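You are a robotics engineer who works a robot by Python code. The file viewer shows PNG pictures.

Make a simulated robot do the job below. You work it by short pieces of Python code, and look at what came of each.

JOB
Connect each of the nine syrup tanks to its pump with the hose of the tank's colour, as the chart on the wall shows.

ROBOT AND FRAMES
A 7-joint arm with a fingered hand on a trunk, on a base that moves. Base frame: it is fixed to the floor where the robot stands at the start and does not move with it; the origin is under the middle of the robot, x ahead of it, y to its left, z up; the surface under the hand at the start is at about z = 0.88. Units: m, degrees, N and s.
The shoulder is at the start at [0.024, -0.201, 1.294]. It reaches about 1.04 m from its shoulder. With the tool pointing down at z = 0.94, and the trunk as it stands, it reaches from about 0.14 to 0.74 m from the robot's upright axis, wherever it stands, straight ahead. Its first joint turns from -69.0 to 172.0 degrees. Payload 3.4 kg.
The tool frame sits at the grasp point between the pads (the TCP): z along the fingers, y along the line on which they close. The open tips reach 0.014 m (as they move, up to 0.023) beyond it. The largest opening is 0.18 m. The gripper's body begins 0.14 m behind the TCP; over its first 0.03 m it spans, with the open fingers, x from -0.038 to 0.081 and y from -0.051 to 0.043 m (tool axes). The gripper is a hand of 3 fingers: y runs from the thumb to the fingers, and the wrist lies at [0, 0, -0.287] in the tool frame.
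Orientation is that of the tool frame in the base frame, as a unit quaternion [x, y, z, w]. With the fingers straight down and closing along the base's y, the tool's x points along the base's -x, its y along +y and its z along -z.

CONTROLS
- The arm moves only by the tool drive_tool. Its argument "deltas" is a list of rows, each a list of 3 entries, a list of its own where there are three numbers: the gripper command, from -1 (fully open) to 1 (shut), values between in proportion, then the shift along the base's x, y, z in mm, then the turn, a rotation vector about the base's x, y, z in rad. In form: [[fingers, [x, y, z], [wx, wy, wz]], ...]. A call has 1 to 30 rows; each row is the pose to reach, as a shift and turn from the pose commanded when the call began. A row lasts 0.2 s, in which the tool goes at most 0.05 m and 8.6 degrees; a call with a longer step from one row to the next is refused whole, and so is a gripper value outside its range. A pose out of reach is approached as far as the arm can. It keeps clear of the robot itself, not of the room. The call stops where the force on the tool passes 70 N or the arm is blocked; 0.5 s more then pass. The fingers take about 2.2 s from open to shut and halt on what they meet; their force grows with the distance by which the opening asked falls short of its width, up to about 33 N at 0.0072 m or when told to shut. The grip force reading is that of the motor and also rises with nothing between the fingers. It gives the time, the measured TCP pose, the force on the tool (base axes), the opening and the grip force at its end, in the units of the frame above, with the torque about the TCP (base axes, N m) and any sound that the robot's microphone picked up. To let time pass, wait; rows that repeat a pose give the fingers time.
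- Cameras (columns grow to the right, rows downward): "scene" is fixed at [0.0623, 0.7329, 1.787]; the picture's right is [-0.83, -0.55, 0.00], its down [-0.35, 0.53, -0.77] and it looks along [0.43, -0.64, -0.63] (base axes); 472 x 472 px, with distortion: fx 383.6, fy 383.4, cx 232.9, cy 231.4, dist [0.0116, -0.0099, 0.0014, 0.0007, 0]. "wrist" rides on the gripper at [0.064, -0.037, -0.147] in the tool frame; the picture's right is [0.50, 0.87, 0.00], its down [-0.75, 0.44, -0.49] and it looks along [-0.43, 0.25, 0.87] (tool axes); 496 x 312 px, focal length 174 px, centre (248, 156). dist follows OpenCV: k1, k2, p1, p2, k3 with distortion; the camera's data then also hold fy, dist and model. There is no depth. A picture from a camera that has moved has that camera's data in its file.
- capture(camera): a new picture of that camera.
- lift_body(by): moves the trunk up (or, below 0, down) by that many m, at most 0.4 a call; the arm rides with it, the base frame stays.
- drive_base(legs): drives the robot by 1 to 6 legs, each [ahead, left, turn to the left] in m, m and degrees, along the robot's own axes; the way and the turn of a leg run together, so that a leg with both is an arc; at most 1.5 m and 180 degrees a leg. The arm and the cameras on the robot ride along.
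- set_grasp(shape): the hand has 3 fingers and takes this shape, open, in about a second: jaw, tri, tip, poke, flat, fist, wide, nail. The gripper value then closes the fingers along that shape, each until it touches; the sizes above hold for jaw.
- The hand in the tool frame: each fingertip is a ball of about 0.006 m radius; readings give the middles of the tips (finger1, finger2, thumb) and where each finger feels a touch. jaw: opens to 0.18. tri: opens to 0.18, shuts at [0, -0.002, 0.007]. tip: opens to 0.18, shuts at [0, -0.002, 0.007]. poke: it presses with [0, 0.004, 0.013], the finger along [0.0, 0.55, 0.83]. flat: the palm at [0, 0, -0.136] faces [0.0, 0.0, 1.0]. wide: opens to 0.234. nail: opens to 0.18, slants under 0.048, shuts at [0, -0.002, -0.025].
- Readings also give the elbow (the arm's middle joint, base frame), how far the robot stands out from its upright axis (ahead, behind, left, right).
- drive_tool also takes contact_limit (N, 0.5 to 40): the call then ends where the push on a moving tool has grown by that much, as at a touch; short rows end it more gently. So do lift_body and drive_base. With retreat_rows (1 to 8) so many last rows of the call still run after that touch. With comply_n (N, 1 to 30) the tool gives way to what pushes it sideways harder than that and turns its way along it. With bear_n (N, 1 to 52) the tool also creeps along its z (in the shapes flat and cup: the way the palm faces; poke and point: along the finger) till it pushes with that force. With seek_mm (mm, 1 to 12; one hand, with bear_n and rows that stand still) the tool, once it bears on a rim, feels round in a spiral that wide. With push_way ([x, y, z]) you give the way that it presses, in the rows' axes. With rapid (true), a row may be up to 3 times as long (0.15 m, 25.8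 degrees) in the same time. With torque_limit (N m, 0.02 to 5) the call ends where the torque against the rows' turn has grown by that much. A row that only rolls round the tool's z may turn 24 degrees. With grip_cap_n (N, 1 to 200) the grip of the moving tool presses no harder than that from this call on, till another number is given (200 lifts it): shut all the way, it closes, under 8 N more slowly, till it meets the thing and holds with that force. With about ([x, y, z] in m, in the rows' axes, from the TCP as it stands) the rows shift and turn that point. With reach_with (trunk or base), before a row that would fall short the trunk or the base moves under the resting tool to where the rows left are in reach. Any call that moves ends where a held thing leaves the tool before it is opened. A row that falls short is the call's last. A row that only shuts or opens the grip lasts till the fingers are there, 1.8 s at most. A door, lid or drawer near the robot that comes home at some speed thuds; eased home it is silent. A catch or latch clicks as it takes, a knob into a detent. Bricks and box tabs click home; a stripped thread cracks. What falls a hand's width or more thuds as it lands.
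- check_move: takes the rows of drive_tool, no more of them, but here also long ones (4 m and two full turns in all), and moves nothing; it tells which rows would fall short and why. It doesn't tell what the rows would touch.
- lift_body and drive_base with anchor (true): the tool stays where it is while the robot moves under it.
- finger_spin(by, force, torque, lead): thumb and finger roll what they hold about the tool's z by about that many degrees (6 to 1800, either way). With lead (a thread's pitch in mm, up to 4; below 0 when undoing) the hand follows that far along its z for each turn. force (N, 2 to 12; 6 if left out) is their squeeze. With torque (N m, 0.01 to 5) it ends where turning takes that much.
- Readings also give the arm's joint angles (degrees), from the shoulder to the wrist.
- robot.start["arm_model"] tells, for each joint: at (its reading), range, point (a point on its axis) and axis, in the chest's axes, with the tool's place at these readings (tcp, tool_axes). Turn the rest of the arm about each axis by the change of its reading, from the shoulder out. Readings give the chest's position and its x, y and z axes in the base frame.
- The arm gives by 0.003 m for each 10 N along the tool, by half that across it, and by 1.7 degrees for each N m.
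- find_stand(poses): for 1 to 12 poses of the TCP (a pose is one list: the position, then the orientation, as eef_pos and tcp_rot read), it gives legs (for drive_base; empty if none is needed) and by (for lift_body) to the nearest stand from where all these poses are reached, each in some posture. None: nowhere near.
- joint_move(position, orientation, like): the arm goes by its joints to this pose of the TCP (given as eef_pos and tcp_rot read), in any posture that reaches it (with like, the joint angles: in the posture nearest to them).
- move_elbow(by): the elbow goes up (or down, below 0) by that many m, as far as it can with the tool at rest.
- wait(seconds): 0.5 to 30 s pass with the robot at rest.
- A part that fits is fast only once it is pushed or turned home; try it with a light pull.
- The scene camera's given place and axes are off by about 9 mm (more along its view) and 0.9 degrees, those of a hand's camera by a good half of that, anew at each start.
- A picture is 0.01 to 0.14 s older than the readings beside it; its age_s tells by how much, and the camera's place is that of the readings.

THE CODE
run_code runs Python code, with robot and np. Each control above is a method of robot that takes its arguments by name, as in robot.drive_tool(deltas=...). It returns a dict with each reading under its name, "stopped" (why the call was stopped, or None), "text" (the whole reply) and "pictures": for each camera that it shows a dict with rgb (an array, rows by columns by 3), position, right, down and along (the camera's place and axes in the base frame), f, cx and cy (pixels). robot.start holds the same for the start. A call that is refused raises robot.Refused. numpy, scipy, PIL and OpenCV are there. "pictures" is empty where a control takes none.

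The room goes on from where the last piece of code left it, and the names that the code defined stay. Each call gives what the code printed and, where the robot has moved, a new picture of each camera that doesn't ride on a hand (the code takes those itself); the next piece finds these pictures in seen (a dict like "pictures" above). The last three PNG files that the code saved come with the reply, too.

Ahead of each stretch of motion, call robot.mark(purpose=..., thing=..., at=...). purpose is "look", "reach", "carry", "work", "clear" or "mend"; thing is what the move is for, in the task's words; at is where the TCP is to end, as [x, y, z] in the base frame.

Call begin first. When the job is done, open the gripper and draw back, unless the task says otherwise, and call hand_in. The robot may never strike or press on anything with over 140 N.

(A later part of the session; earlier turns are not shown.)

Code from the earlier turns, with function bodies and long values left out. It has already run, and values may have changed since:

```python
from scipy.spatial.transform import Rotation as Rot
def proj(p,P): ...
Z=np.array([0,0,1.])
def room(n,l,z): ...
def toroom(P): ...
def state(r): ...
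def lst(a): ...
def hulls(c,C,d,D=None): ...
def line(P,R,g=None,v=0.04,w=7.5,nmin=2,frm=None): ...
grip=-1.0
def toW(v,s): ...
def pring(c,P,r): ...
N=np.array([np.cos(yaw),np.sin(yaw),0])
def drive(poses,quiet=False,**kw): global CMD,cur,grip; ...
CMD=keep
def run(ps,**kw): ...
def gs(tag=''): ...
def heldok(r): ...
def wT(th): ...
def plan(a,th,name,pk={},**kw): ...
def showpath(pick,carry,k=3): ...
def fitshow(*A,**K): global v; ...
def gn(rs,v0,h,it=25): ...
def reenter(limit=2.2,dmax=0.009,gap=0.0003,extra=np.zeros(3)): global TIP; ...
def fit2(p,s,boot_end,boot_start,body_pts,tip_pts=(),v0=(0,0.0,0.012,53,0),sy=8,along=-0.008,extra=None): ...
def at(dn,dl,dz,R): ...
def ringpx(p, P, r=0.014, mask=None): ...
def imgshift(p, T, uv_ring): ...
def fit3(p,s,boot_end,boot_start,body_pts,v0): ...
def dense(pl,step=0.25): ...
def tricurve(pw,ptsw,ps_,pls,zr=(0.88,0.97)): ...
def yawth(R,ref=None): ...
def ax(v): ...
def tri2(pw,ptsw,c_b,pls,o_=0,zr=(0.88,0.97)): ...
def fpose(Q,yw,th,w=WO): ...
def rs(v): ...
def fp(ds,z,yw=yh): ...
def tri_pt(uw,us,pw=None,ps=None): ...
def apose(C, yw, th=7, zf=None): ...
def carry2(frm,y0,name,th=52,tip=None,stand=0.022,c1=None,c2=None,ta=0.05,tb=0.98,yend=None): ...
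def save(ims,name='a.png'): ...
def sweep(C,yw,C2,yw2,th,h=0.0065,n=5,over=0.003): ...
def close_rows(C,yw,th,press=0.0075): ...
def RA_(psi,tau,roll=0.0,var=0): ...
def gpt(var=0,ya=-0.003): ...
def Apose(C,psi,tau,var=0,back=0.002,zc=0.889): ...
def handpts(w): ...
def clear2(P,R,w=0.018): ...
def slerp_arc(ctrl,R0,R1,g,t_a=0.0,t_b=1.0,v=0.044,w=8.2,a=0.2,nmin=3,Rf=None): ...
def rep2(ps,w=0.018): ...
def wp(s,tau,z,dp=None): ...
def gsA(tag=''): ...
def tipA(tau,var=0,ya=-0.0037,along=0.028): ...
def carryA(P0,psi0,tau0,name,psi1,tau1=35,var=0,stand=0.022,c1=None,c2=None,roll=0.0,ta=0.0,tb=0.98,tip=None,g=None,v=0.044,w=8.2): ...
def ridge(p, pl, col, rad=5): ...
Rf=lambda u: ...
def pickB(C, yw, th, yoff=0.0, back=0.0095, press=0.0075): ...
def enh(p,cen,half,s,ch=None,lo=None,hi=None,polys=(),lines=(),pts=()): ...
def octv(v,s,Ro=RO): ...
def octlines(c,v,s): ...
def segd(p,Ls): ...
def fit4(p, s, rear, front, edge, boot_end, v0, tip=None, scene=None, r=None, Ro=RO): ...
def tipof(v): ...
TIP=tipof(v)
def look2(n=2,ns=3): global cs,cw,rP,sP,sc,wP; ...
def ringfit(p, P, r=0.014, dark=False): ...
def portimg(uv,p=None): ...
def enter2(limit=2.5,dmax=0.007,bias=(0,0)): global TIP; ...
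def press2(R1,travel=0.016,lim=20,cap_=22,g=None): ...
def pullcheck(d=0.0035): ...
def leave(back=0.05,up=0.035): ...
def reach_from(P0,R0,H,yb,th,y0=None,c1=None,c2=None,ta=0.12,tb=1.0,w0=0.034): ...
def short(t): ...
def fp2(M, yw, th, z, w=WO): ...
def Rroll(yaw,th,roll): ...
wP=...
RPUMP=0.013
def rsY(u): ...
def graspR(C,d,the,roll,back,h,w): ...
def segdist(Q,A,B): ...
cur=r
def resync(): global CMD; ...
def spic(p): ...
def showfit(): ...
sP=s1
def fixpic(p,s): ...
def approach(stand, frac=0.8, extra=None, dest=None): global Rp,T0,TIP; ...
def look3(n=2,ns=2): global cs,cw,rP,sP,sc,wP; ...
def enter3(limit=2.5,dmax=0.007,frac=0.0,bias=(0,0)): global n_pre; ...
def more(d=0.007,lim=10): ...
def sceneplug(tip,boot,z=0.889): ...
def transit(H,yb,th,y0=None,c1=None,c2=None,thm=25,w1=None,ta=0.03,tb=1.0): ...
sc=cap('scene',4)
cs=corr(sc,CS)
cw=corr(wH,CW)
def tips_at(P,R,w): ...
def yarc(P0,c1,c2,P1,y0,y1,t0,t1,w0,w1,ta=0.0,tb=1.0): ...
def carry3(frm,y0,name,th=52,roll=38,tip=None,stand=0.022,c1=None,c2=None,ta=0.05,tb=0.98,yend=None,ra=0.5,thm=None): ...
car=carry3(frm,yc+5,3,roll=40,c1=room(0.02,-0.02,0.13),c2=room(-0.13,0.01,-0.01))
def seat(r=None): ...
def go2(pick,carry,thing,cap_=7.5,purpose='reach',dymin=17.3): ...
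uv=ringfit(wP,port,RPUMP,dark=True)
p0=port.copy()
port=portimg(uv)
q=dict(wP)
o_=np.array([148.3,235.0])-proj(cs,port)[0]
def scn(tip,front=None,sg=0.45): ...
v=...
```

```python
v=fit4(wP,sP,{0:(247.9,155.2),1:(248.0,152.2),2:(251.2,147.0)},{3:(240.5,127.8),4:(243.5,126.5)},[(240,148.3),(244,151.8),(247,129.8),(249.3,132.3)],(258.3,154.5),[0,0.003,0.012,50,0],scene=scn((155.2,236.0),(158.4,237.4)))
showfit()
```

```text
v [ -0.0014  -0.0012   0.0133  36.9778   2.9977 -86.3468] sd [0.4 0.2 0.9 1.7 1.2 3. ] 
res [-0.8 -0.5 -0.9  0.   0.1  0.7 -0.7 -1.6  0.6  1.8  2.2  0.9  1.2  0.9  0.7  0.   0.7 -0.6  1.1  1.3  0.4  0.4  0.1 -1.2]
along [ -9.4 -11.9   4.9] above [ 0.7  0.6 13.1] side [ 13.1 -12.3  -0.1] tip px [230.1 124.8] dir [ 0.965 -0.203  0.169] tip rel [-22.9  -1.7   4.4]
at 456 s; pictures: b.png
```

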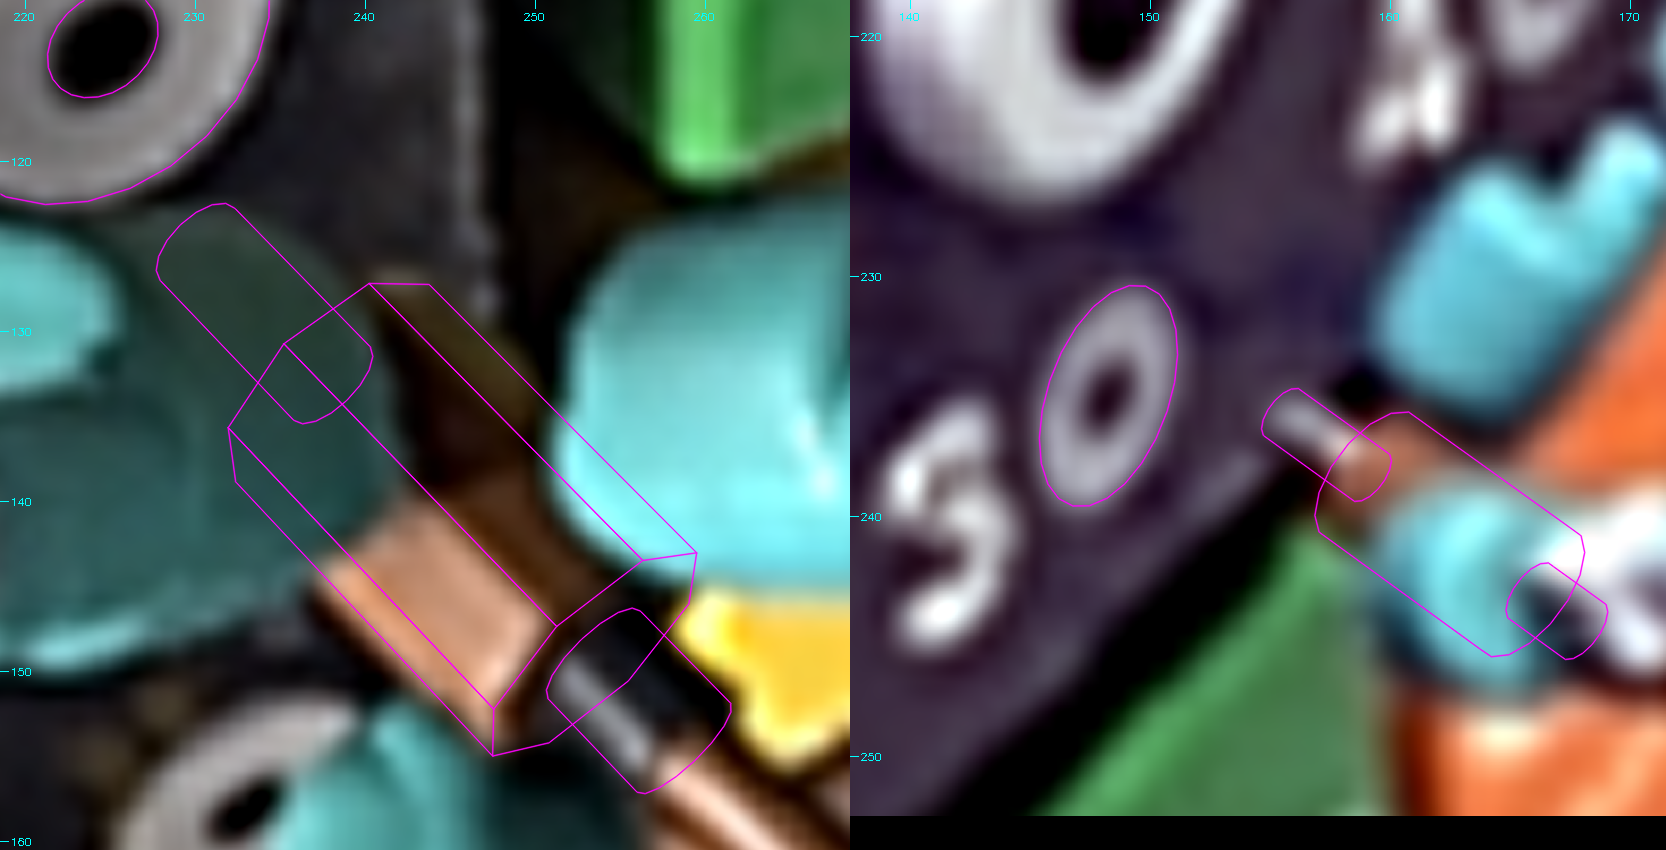

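```python
P,R=approach(0.007,0.75)
print(clear2(P,R).round(4),clear2(P+0.011*N,R).round(4),clear2(P+0.0205*N,R).round(4))
ps=line(P,R,v=0.012,w=5)
robot.mark(purpose='work',thing='brown plug into pump 3 port',at=lst(P+0.02*N))
r=drive(ps);gs('near');vprev=v.copy()
look3()
uv=ringfit(wP,port,RPUMP,dark=True)
q=dict(wP);q['rgb']=255*(wP['rgb']/255)**0.5
C_,d_=toW(v,sP)
save([enh(q,(247,141),21,22,lines=octlines(cw,v,sP)),enh(sc,(152,235),11,38,polys=[h+o_ for h in hulls(cs,C_,d_)])],'a.png')
save([enh(q,(247,141),21,22),enh(sc,(152,235),11,38)],'b.png')
```

```text
[0.0183 0.0098 0.218  0.531 ] [ 0.0073 -0.0002  0.218   0.531 ] [-0.0022 -0.0088  0.218   0.531 ]
t=457.8 room [0.6645 0.0774 1.125 ] err [ 0.4 -0.1 -1.6] F [ 0.4 -0.3  0.1] w 0.0206 gf 7.3 q [ 113   83 -140  127   14  -28  -54] elb [ 0.28 -0.35  1.39]  
      touch [[0.0084, 0.007, 0.0052], [-0.0091, 0.0058, 0.0057], [0.0006, -0.0092, 0.01]] tips [[0.0123, 0.0064, 0.0067], [-0.0134, 0.0064, 0.006], [-0.0001, -0.013, 0.0058]]
   near F y 6.4 halfx 12.9  T y -13.0  dy 19.4 dz -0.5 gf 7.3 touch [True, True, True]  W [1.11   1.1269 1.1285]
ring px [225.25 121.08] shift [-0.   -0.61] n 43 rms 0.3
at 459 s; pictures: scene, p.png, a.png, b.png
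```

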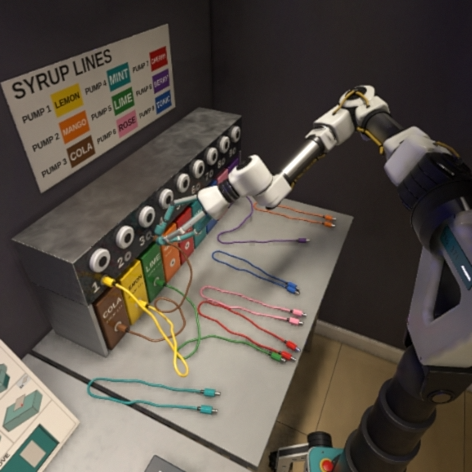

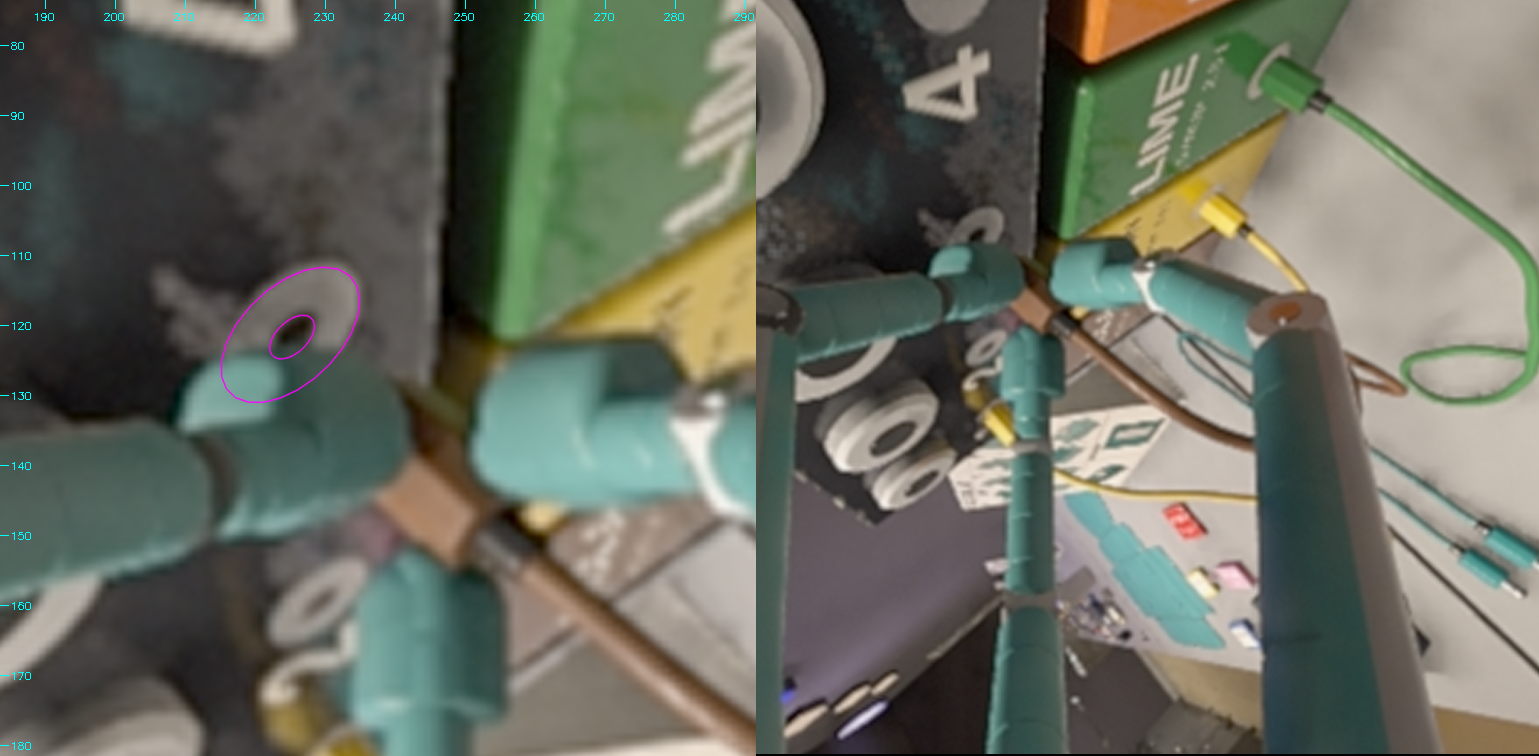

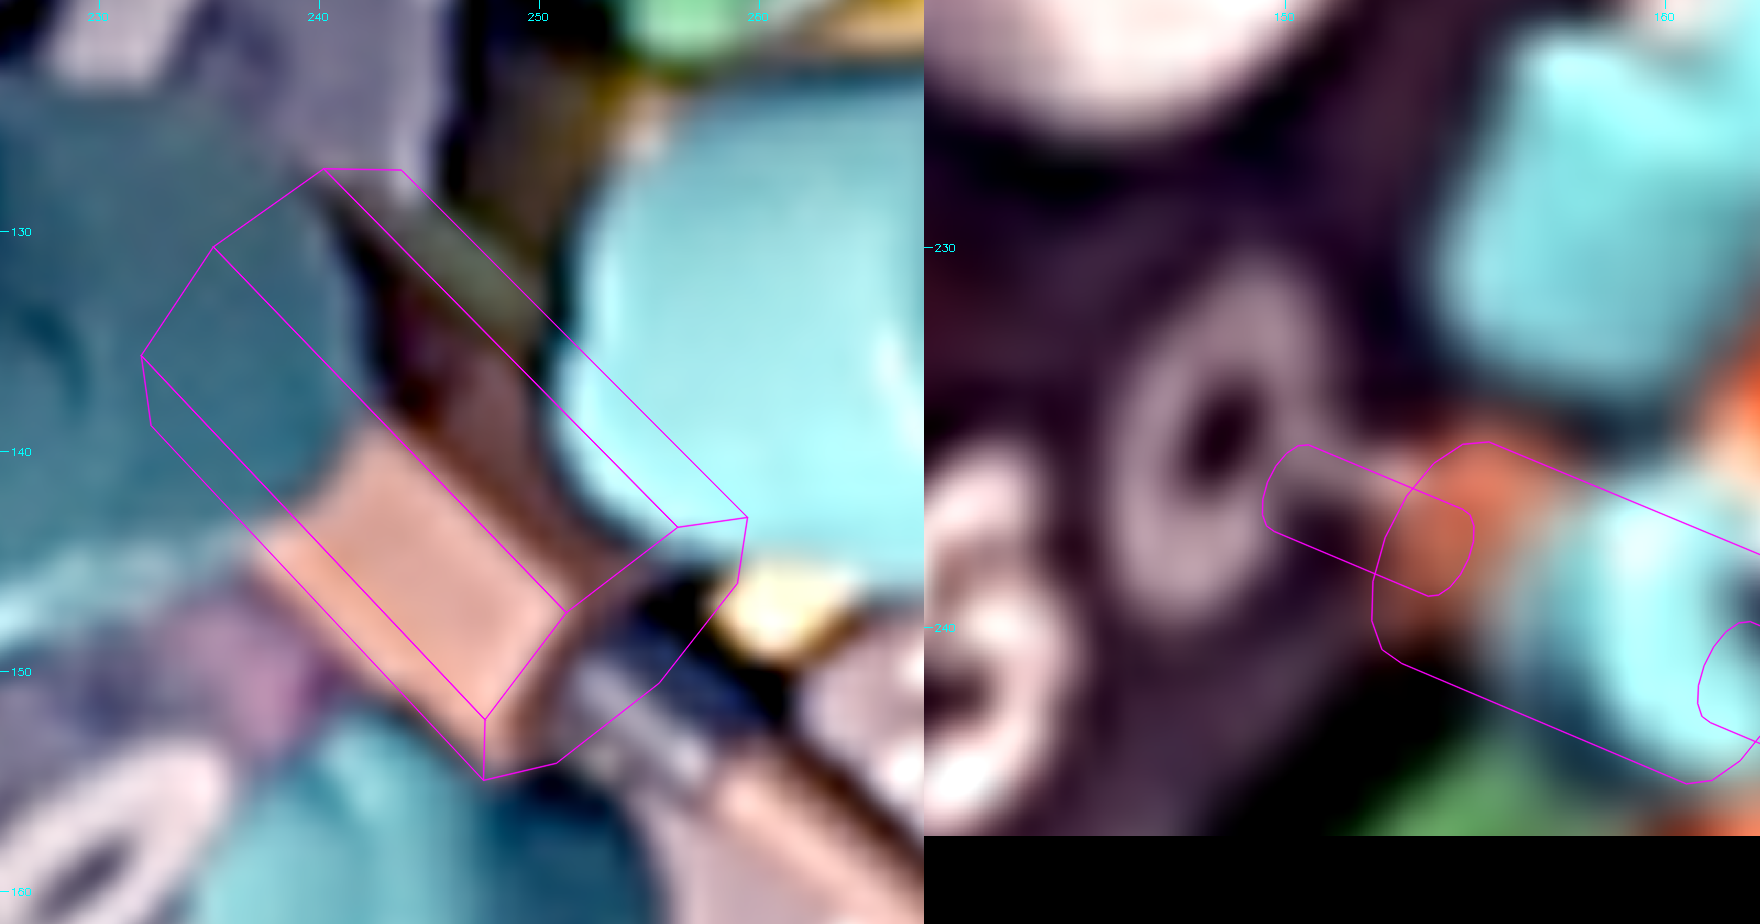

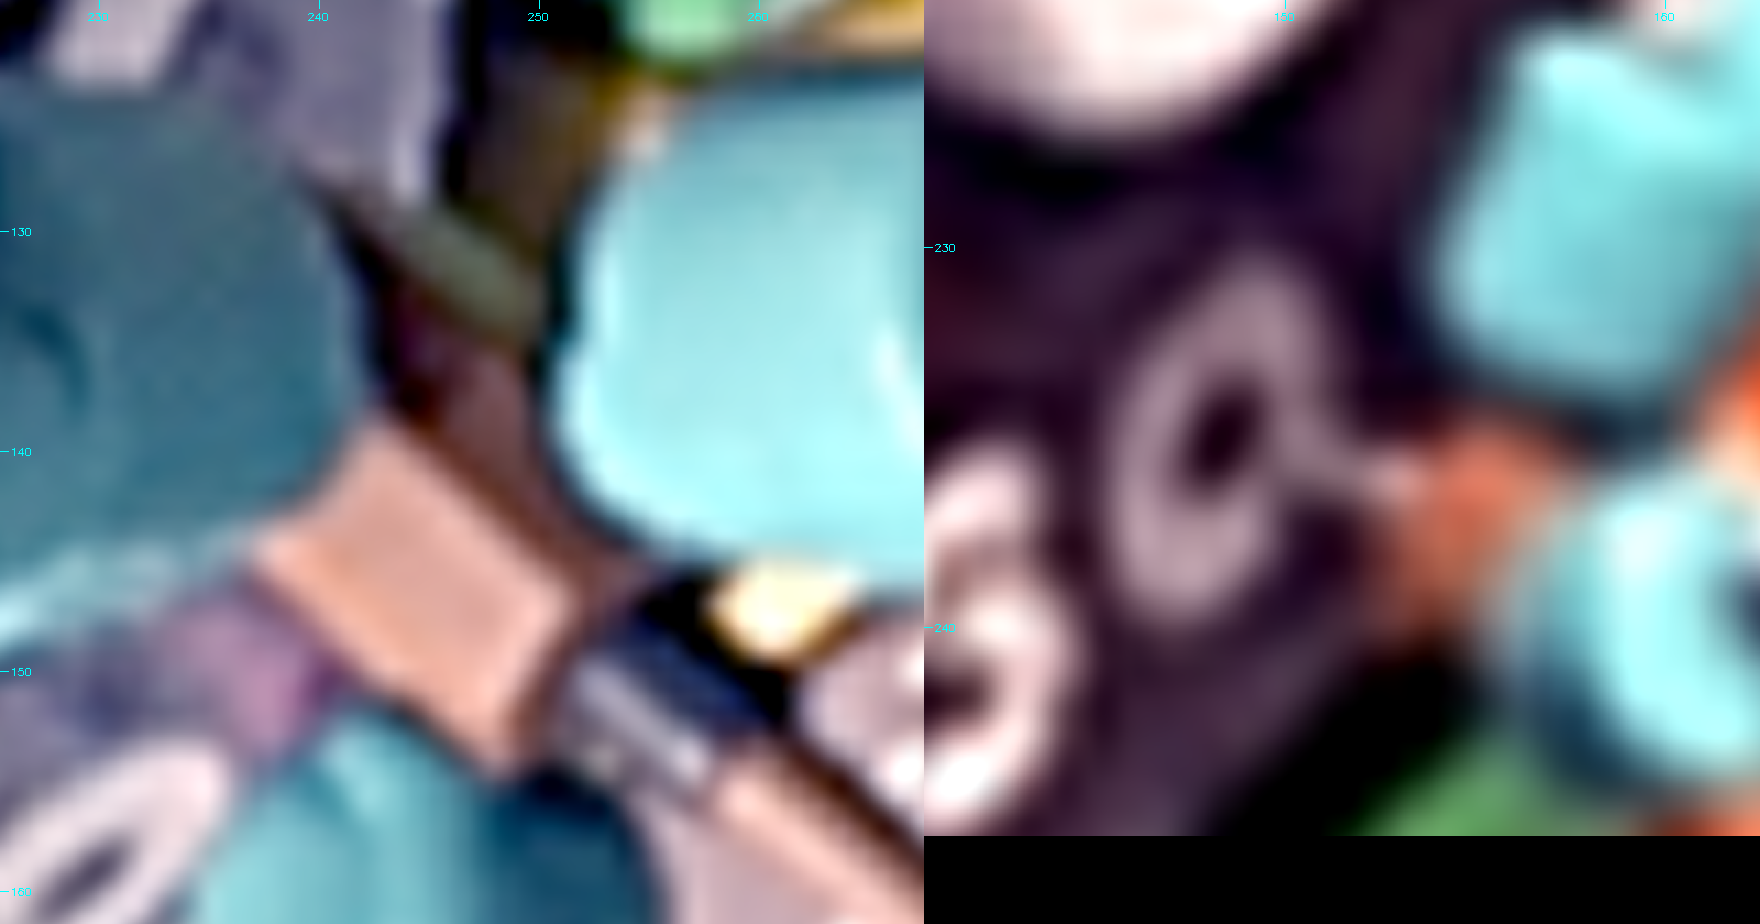

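```python
p0=port.copy();port=portimg(uv);print(toroom(port-p0)*1e3)
o_=np.array([148.25,235.0])-proj(cs,port)[0];print(o_)
v=fit4(wP,sP,{0:(248.0,154.9),1:(248.5,152.4),2:(251.5,147.0)},{3:(239.8,128.1)},[(236.6,145.0),(241.4,149.7),(245,152.7),(245.8,128.9),(249.4,132.2)],(258.5,153.9),v,scene=scn((150.1,235.8),(153.8,237.2)))
showfit()
```

```text
[-0.     -0.9478 -0.0718]
[-0.7664  1.0968]
v [ -0.0012  -0.0014   0.0119  36.2759   1.2285 -87.4549] sd [0.4 0.3 0.9 2.1 1.3 3. ] 
res [-0.3  0.7 -1.1 -0.2  0.3  0.5  0.  -1.6  1.6  1.5  0.5  1.9  2.   1.1  0.8  0.2  0.5  0.7  0.9 -0.4 -0.5  0.  -1.2]
along [ -9.1 -10.1   5.7] above [-0.4  0.1 11.8] side [ 12.5 -13.2  -0.2] tip px [229.3 125.6] dir [ 0.997 -0.037  0.068] tip rel [-7.   1.  -0.4]
at 459 s; pictures: b.png
```

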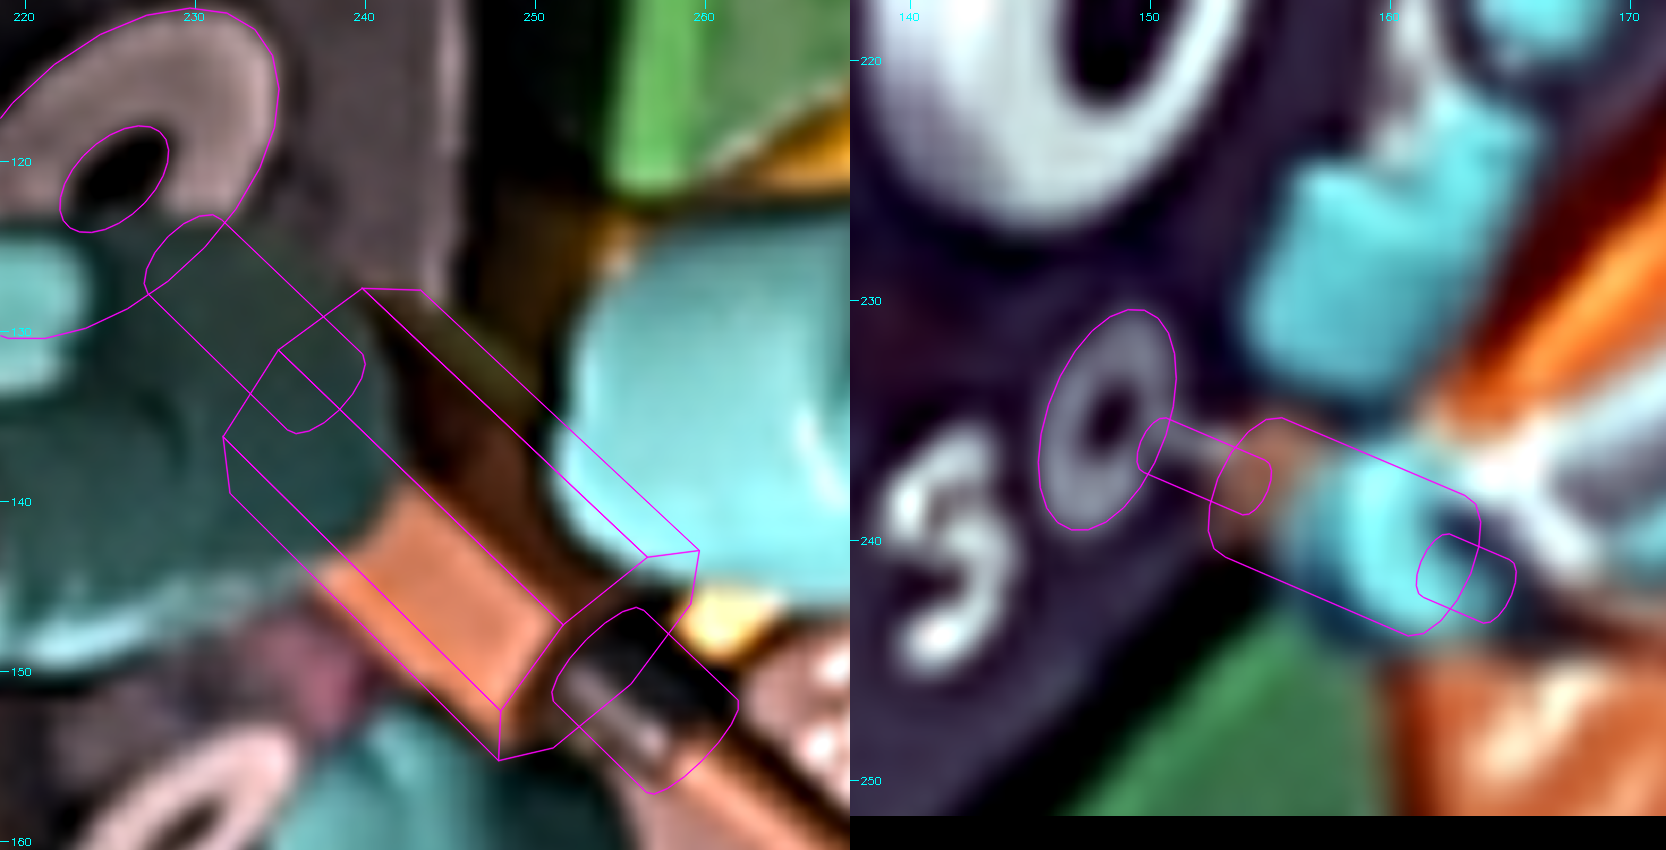

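```python
P,R=approach(0.0,0.0)
FM=np.array([0,0.0064,0.006])
def presspose(dep,droll,dth,R=R,T0=T0):
    R1=Rot.from_rotvec(N*np.radians(droll)).as_matrix()@R;P1=T0+dep*N-R1@TIP
    R2=R1@Rot.from_rotvec([np.radians(dth),0,0]).as_matrix()
    return P1+R1@FM-R2@FM,R2
print(np.degrees(np.arccos(presspose(0,0,5)[1][:,2]@N)),np.degrees(np.arccos(R[:,2]@N)))
for dep in(0.004,0.009,0.0135):
    for dr in(0,8,16):
        print(dep,dr,[clear2(*presspose(dep,dr,dt))[:2].round(4).tolist() for dt in(0,-5,-10,5,10)])
```

```text
44.33832966687857 49.33243452516191
0.004 0 [[0.0073, -0.0008], [0.0029, -0.0079], [-0.0013, -0.009], [0.0098, 0.0056], [0.0112, 0.0106]]
0.004 8 [[0.0072, -0.0025], [0.0028, -0.008], [-0.0014, -0.009], [0.0098, 0.0034], [0.0111, 0.0093]]
0.004 16 [[0.0072, -0.0026], [0.0028, -0.0081], [-0.0014, -0.009], [0.0098, 0.0033], [0.0111, 0.0093]]
0.009 0 [[0.0023, -0.0045], [-0.0021, -0.009], [-0.0063, -0.009], [0.0048, 0.0013], [0.0062, 0.0072]]
0.009 8 [[0.0022, -0.0067], [-0.0022, -0.009], [-0.0064, -0.009], [0.0048, -0.0013], [0.0061, 0.0052]]
0.009 16 [[0.0022, -0.0068], [-0.0022, -0.009], [-0.0064, -0.009], [0.0048, -0.0014], [0.0061, 0.0052]]
0.0135 0 [[-0.0022, -0.0087], [-0.0066, -0.009], [-0.0108, -0.009], [0.0003, -0.0027], [0.0017, 0.0036]]
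0.0135 8 [[-0.0023, -0.0088], [-0.0067, -0.009], [-0.0109, -0.009], [0.0003, -0.0042], [0.0016, 0.0009]]
0.0135 16 [[-0.0023, -0.0089], [-0.0067, -0.009], [-0.0109, -0.009], [0.0003, -0.0043], [0.0016, 0.0009]]
at 459 s; pictures: none, as the robot has not moved
```

```python
dep=enter3(limit=2.5,dmax=0.005,frac=0.0)
print(cur['stopped'],cur.get('heard'),toroom(np.array(cur['ft_force'])).round(1))
look3(1,2)
```

```text
t=462.7 room [0.6723 0.0761 1.1269] err [ 0.6 -0.3 -0.7] F [-0.1 -0.2 -0.9] w 0.0207 gf 7.5 q [ 112   83 -140  126   15  -27  -55] elb [ 0.28 -0.35  1.39] STOP stopped in row 6: the force on the tool changed by as much as was asked; th 
      touch [[0.0081, 0.0065, 0.0068], [-0.0098, 0.0071, 0.0059], [-0.0007, -0.0091, 0.0103]] tips [[0.0123, 0.0064, 0.0067], [-0.0125, 0.0075, 0.0062], [0.0004, -0.0121, 0.0061]]
in [ 1.4 -0.2  0.8]
   entered F y 7.0 halfx 12.4  T y -12.1  dy 19.1 dz -0.3 gf 7.5 touch [True, True, True]  W [1.1119 1.1275 1.1295]
stopped in row 6: the force on the tool changed by as much as was asked; the commanded pose now lies on the row's line, as far along as the tool got None [-0.1 -0.2 -0.9]
at 463 s; pictures: scene, p.png, a.png
```

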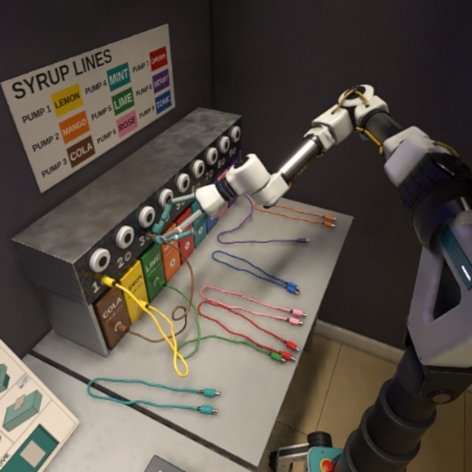

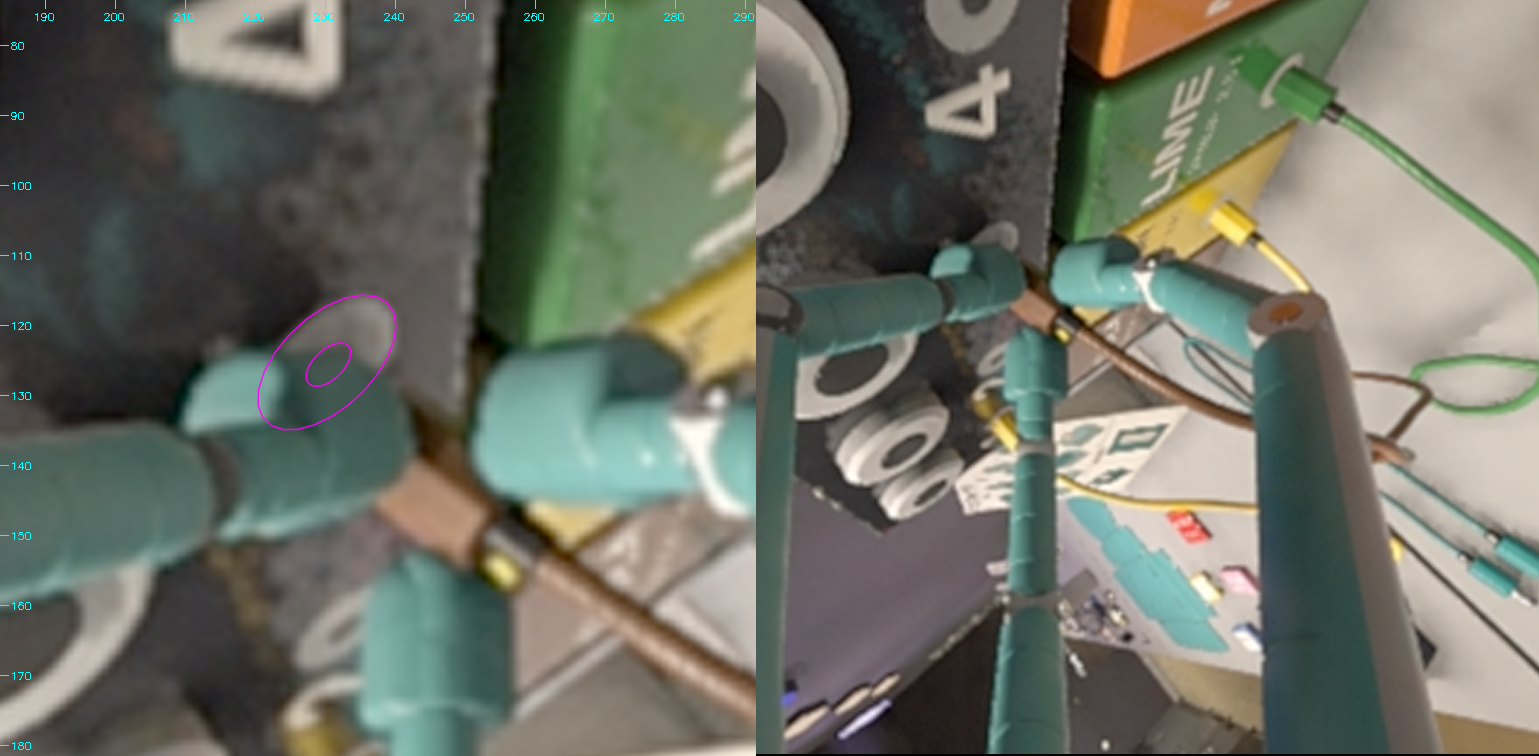

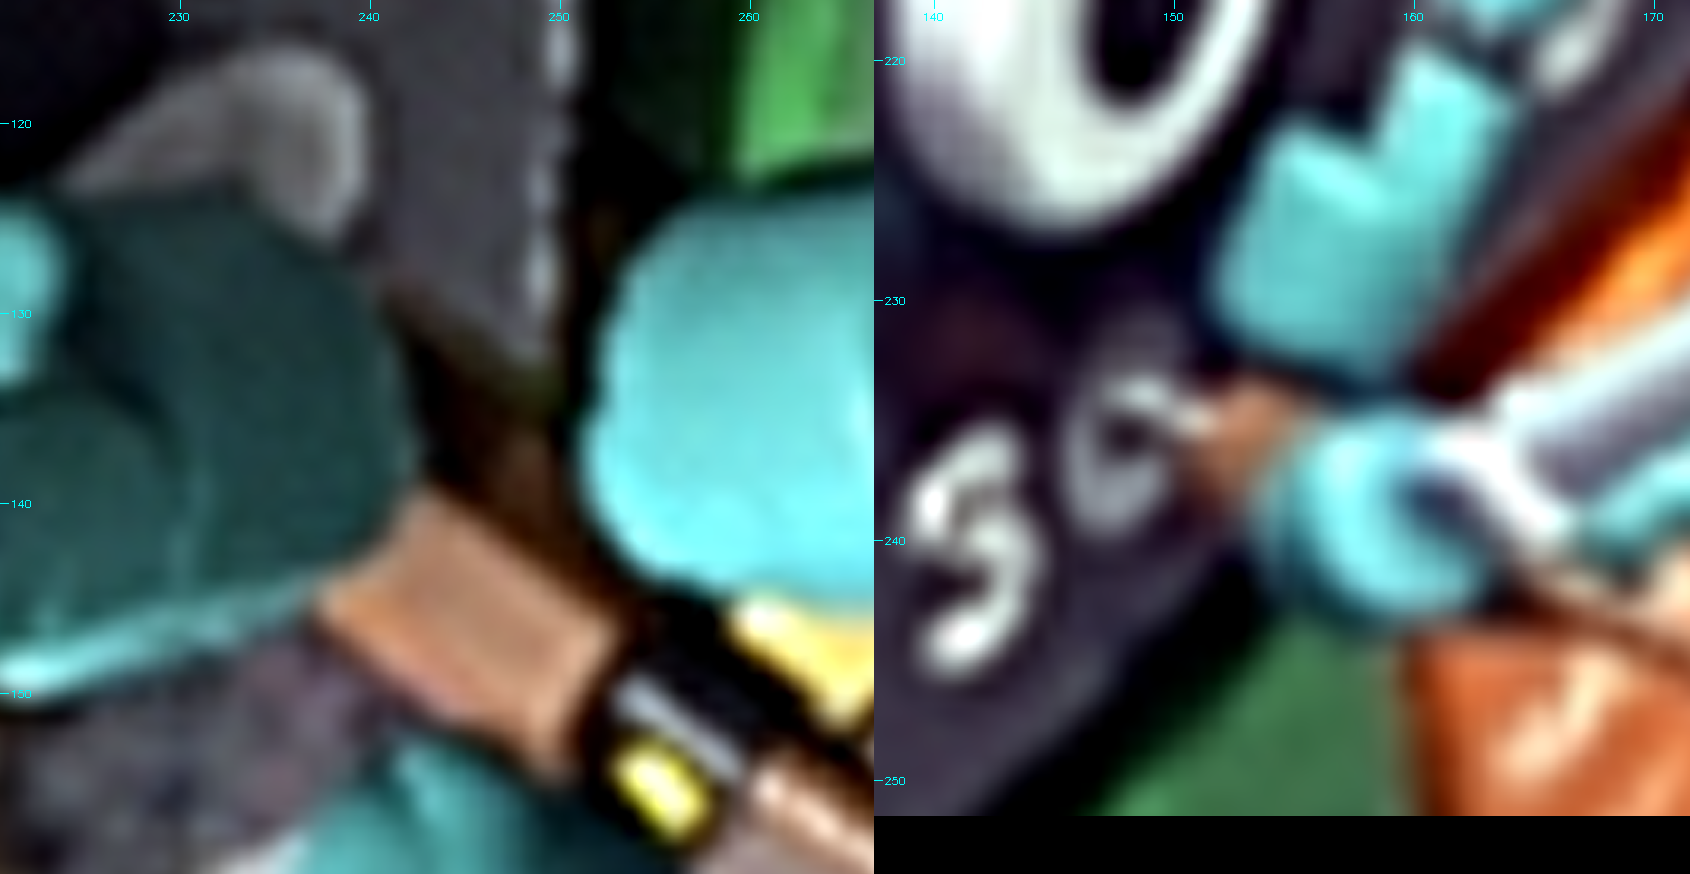

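```python
uv=ringfit(wP,port,RPUMP,dark=True)
v=fit4(wP,sP,{0:(249.7,154.6),1:(250.2,151.9),2:(253.2,146.7)},{},[(237.3,145.9),(243.1,150.3),(243.7,129.3),(248.4,132.7)],(261.0,153.2),v,scene=scn((148.4,234.7),(152.0,236.0)))
q=dict(wP);q['rgb']=255*(wP['rgb']/255)**0.5
C_,d_=toW(v,sP)
save([enh(q,(244,139),24,19,lines=octlines(cw,v,sP),polys=hulls(cw,C_,d_)[1:]+[pring(cw,port,RPUMP),pring(cw,port,0.0042)]),enh(sc,(151,235),10,42,polys=[h+o_ for h in hulls(cs,C_,d_)])],'a.png')
save([enh(q,(244,139),24,19),enh(sc,(151,235),10,42)],'b.png')
```

```text
ring px [230.3  126.06] shift [-0.16  0.43] n 30 rms 0.12
v [ -0.0014  -0.0007   0.0121  33.2767  -3.626  -92.1428] sd [0.4 0.4 1.  2.4 1.4 4.3] 
res [-0.1  1.2 -0.6  0.2  0.2 -0.3  1.2  0.7  0.2  0.5  0.1  0.2 -1.3 -0.7  0.1  0.6 -0.5 -0.9 -0.1 -1.4]
along [-9.7 -9.3  6.2] above [ 0.6  0.4 11.2] side [ 11.9 -12.9   1. ] tip px [228.2 127.7] dir [ 0.987 -0.003  0.162] tip rel [0.  1.2 3.1]
at 463 s; pictures: a.png, b.png
```

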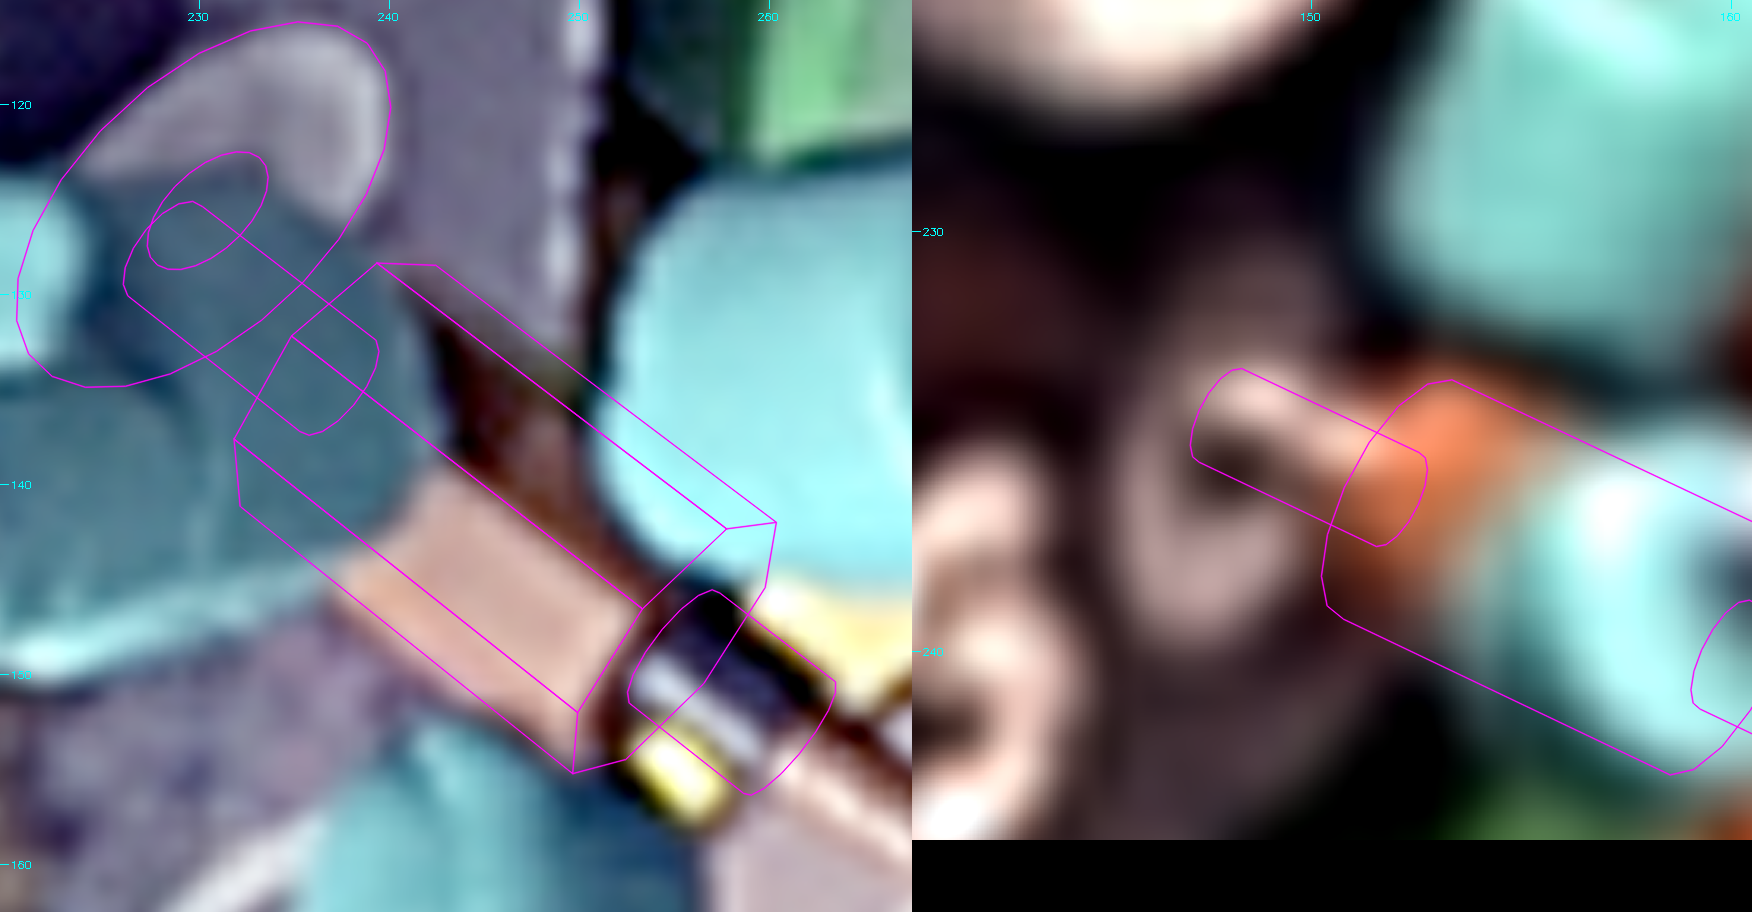

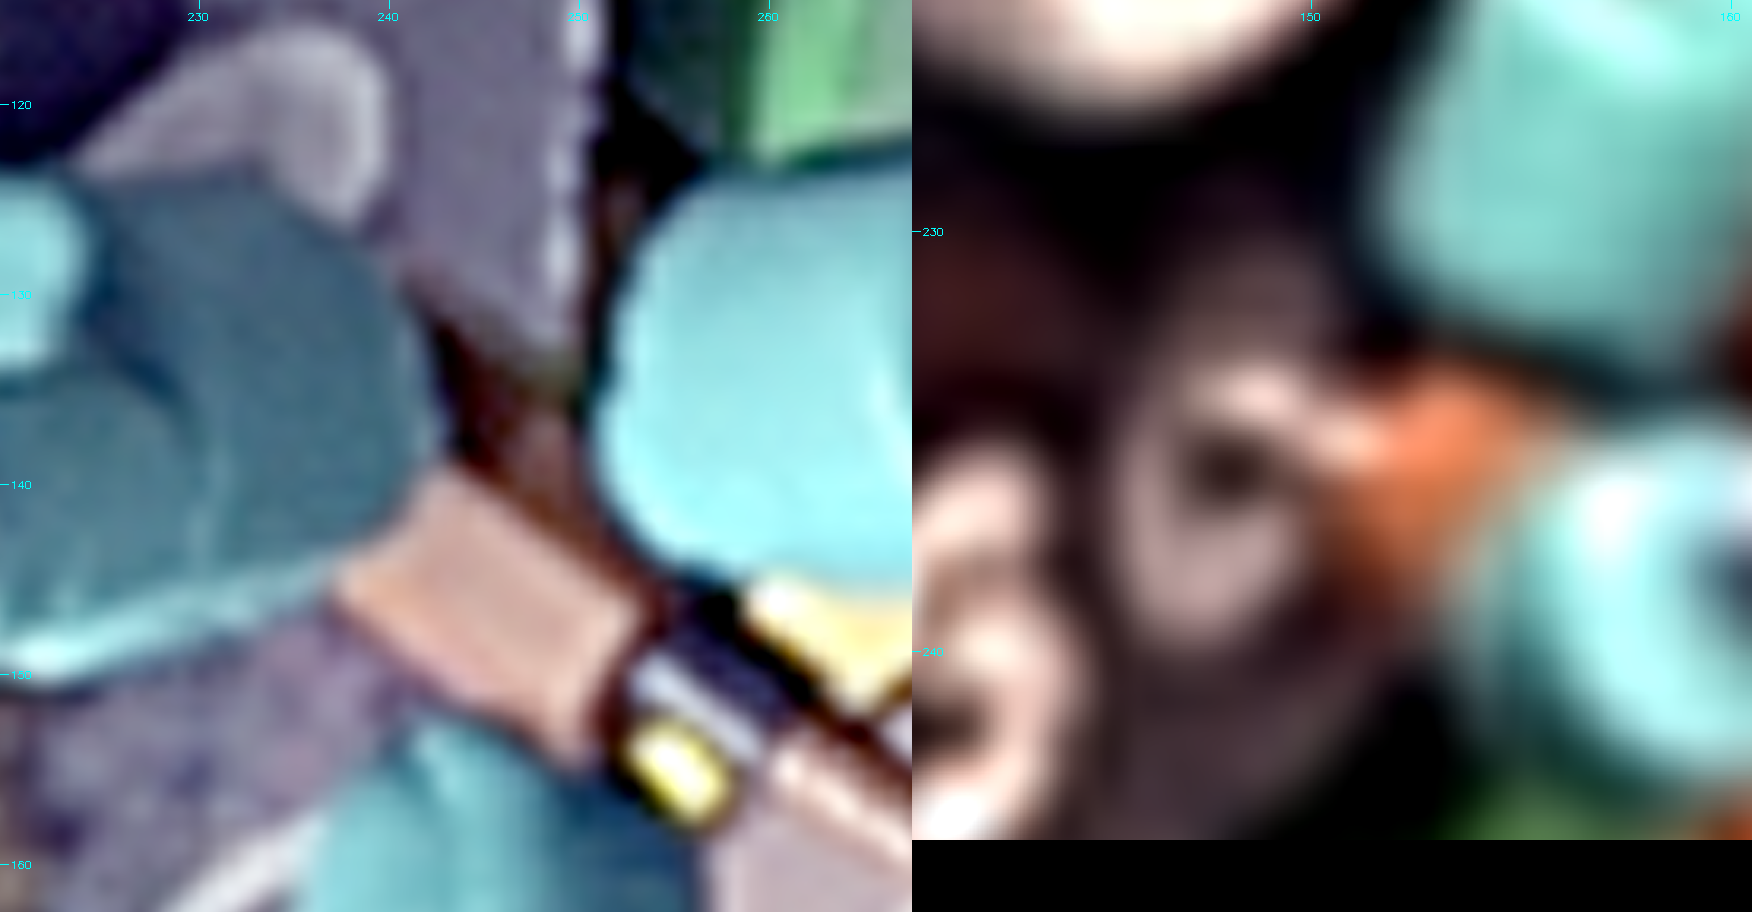

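```python
robot.mark(purpose='mend',thing='brown plug into pump 3 port',at=lst(CMD['P']+0.013*N))
P,R=approach(0.002,0.25);b=room(0,-0.0002,-0.0006)
ps=[(CMD['P']-0.0015*N-0.001*Z,CMD['R'],grip),(P+b,R,grip),(P+b+0.002*N,R,grip),(P+b+0.0045*N,R,grip),(P+b+0.007*N,R,grip)]
r=drive(ps,contact_limit=2.5);s=state(cur);dep=toroom(s['P']+s['R']@TIP-port)*1e3;print('in',dep.round(1));gs('entered')
look3(1,1)
q=dict(wP);q['rgb']=255*(wP['rgb']/255)**0.5
C_,d_=toW(v,sP)
save([enh(q,(244,139),24,19,lines=octlines(cw,v,sP),polys=hulls(cw,C_,d_)[1:]+[pring(cw,port,RPUMP),pring(cw,port,0.0042)]),enh(sc,(151,235),10,42)],'a.png')
```

```text
t=464.9 room [0.6756 0.0741 1.1246] err [ 0.3 -0.8 -0.5] F [-1.   0.6  0.1] w 0.0207 gf 7.6 q [ 114   82 -139  126   23  -28  -60] elb [ 0.29 -0.35  1.39] STOP stopped in row 5: the force on the tool changed by as much as was asked; th 
      touch [[0.008, 0.0058, 0.0057], [-0.009, 0.0074, 0.0055], [-0.0005, -0.0096, 0.01]] tips [[0.0123, 0.0064, 0.0067], [-0.0125, 0.0075, 0.0062], [0.0004, -0.0121, 0.0061]]
in [ 3.9 -1.  -0.6]
   entered F y 7.0 halfx 12.4  T y -12.1  dy 19.1 dz -0.3 gf 7.6 touch [True, True, True]  W [1.1096 1.1254 1.1267]
at 465 s; pictures: scene, p.png, a.png
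```

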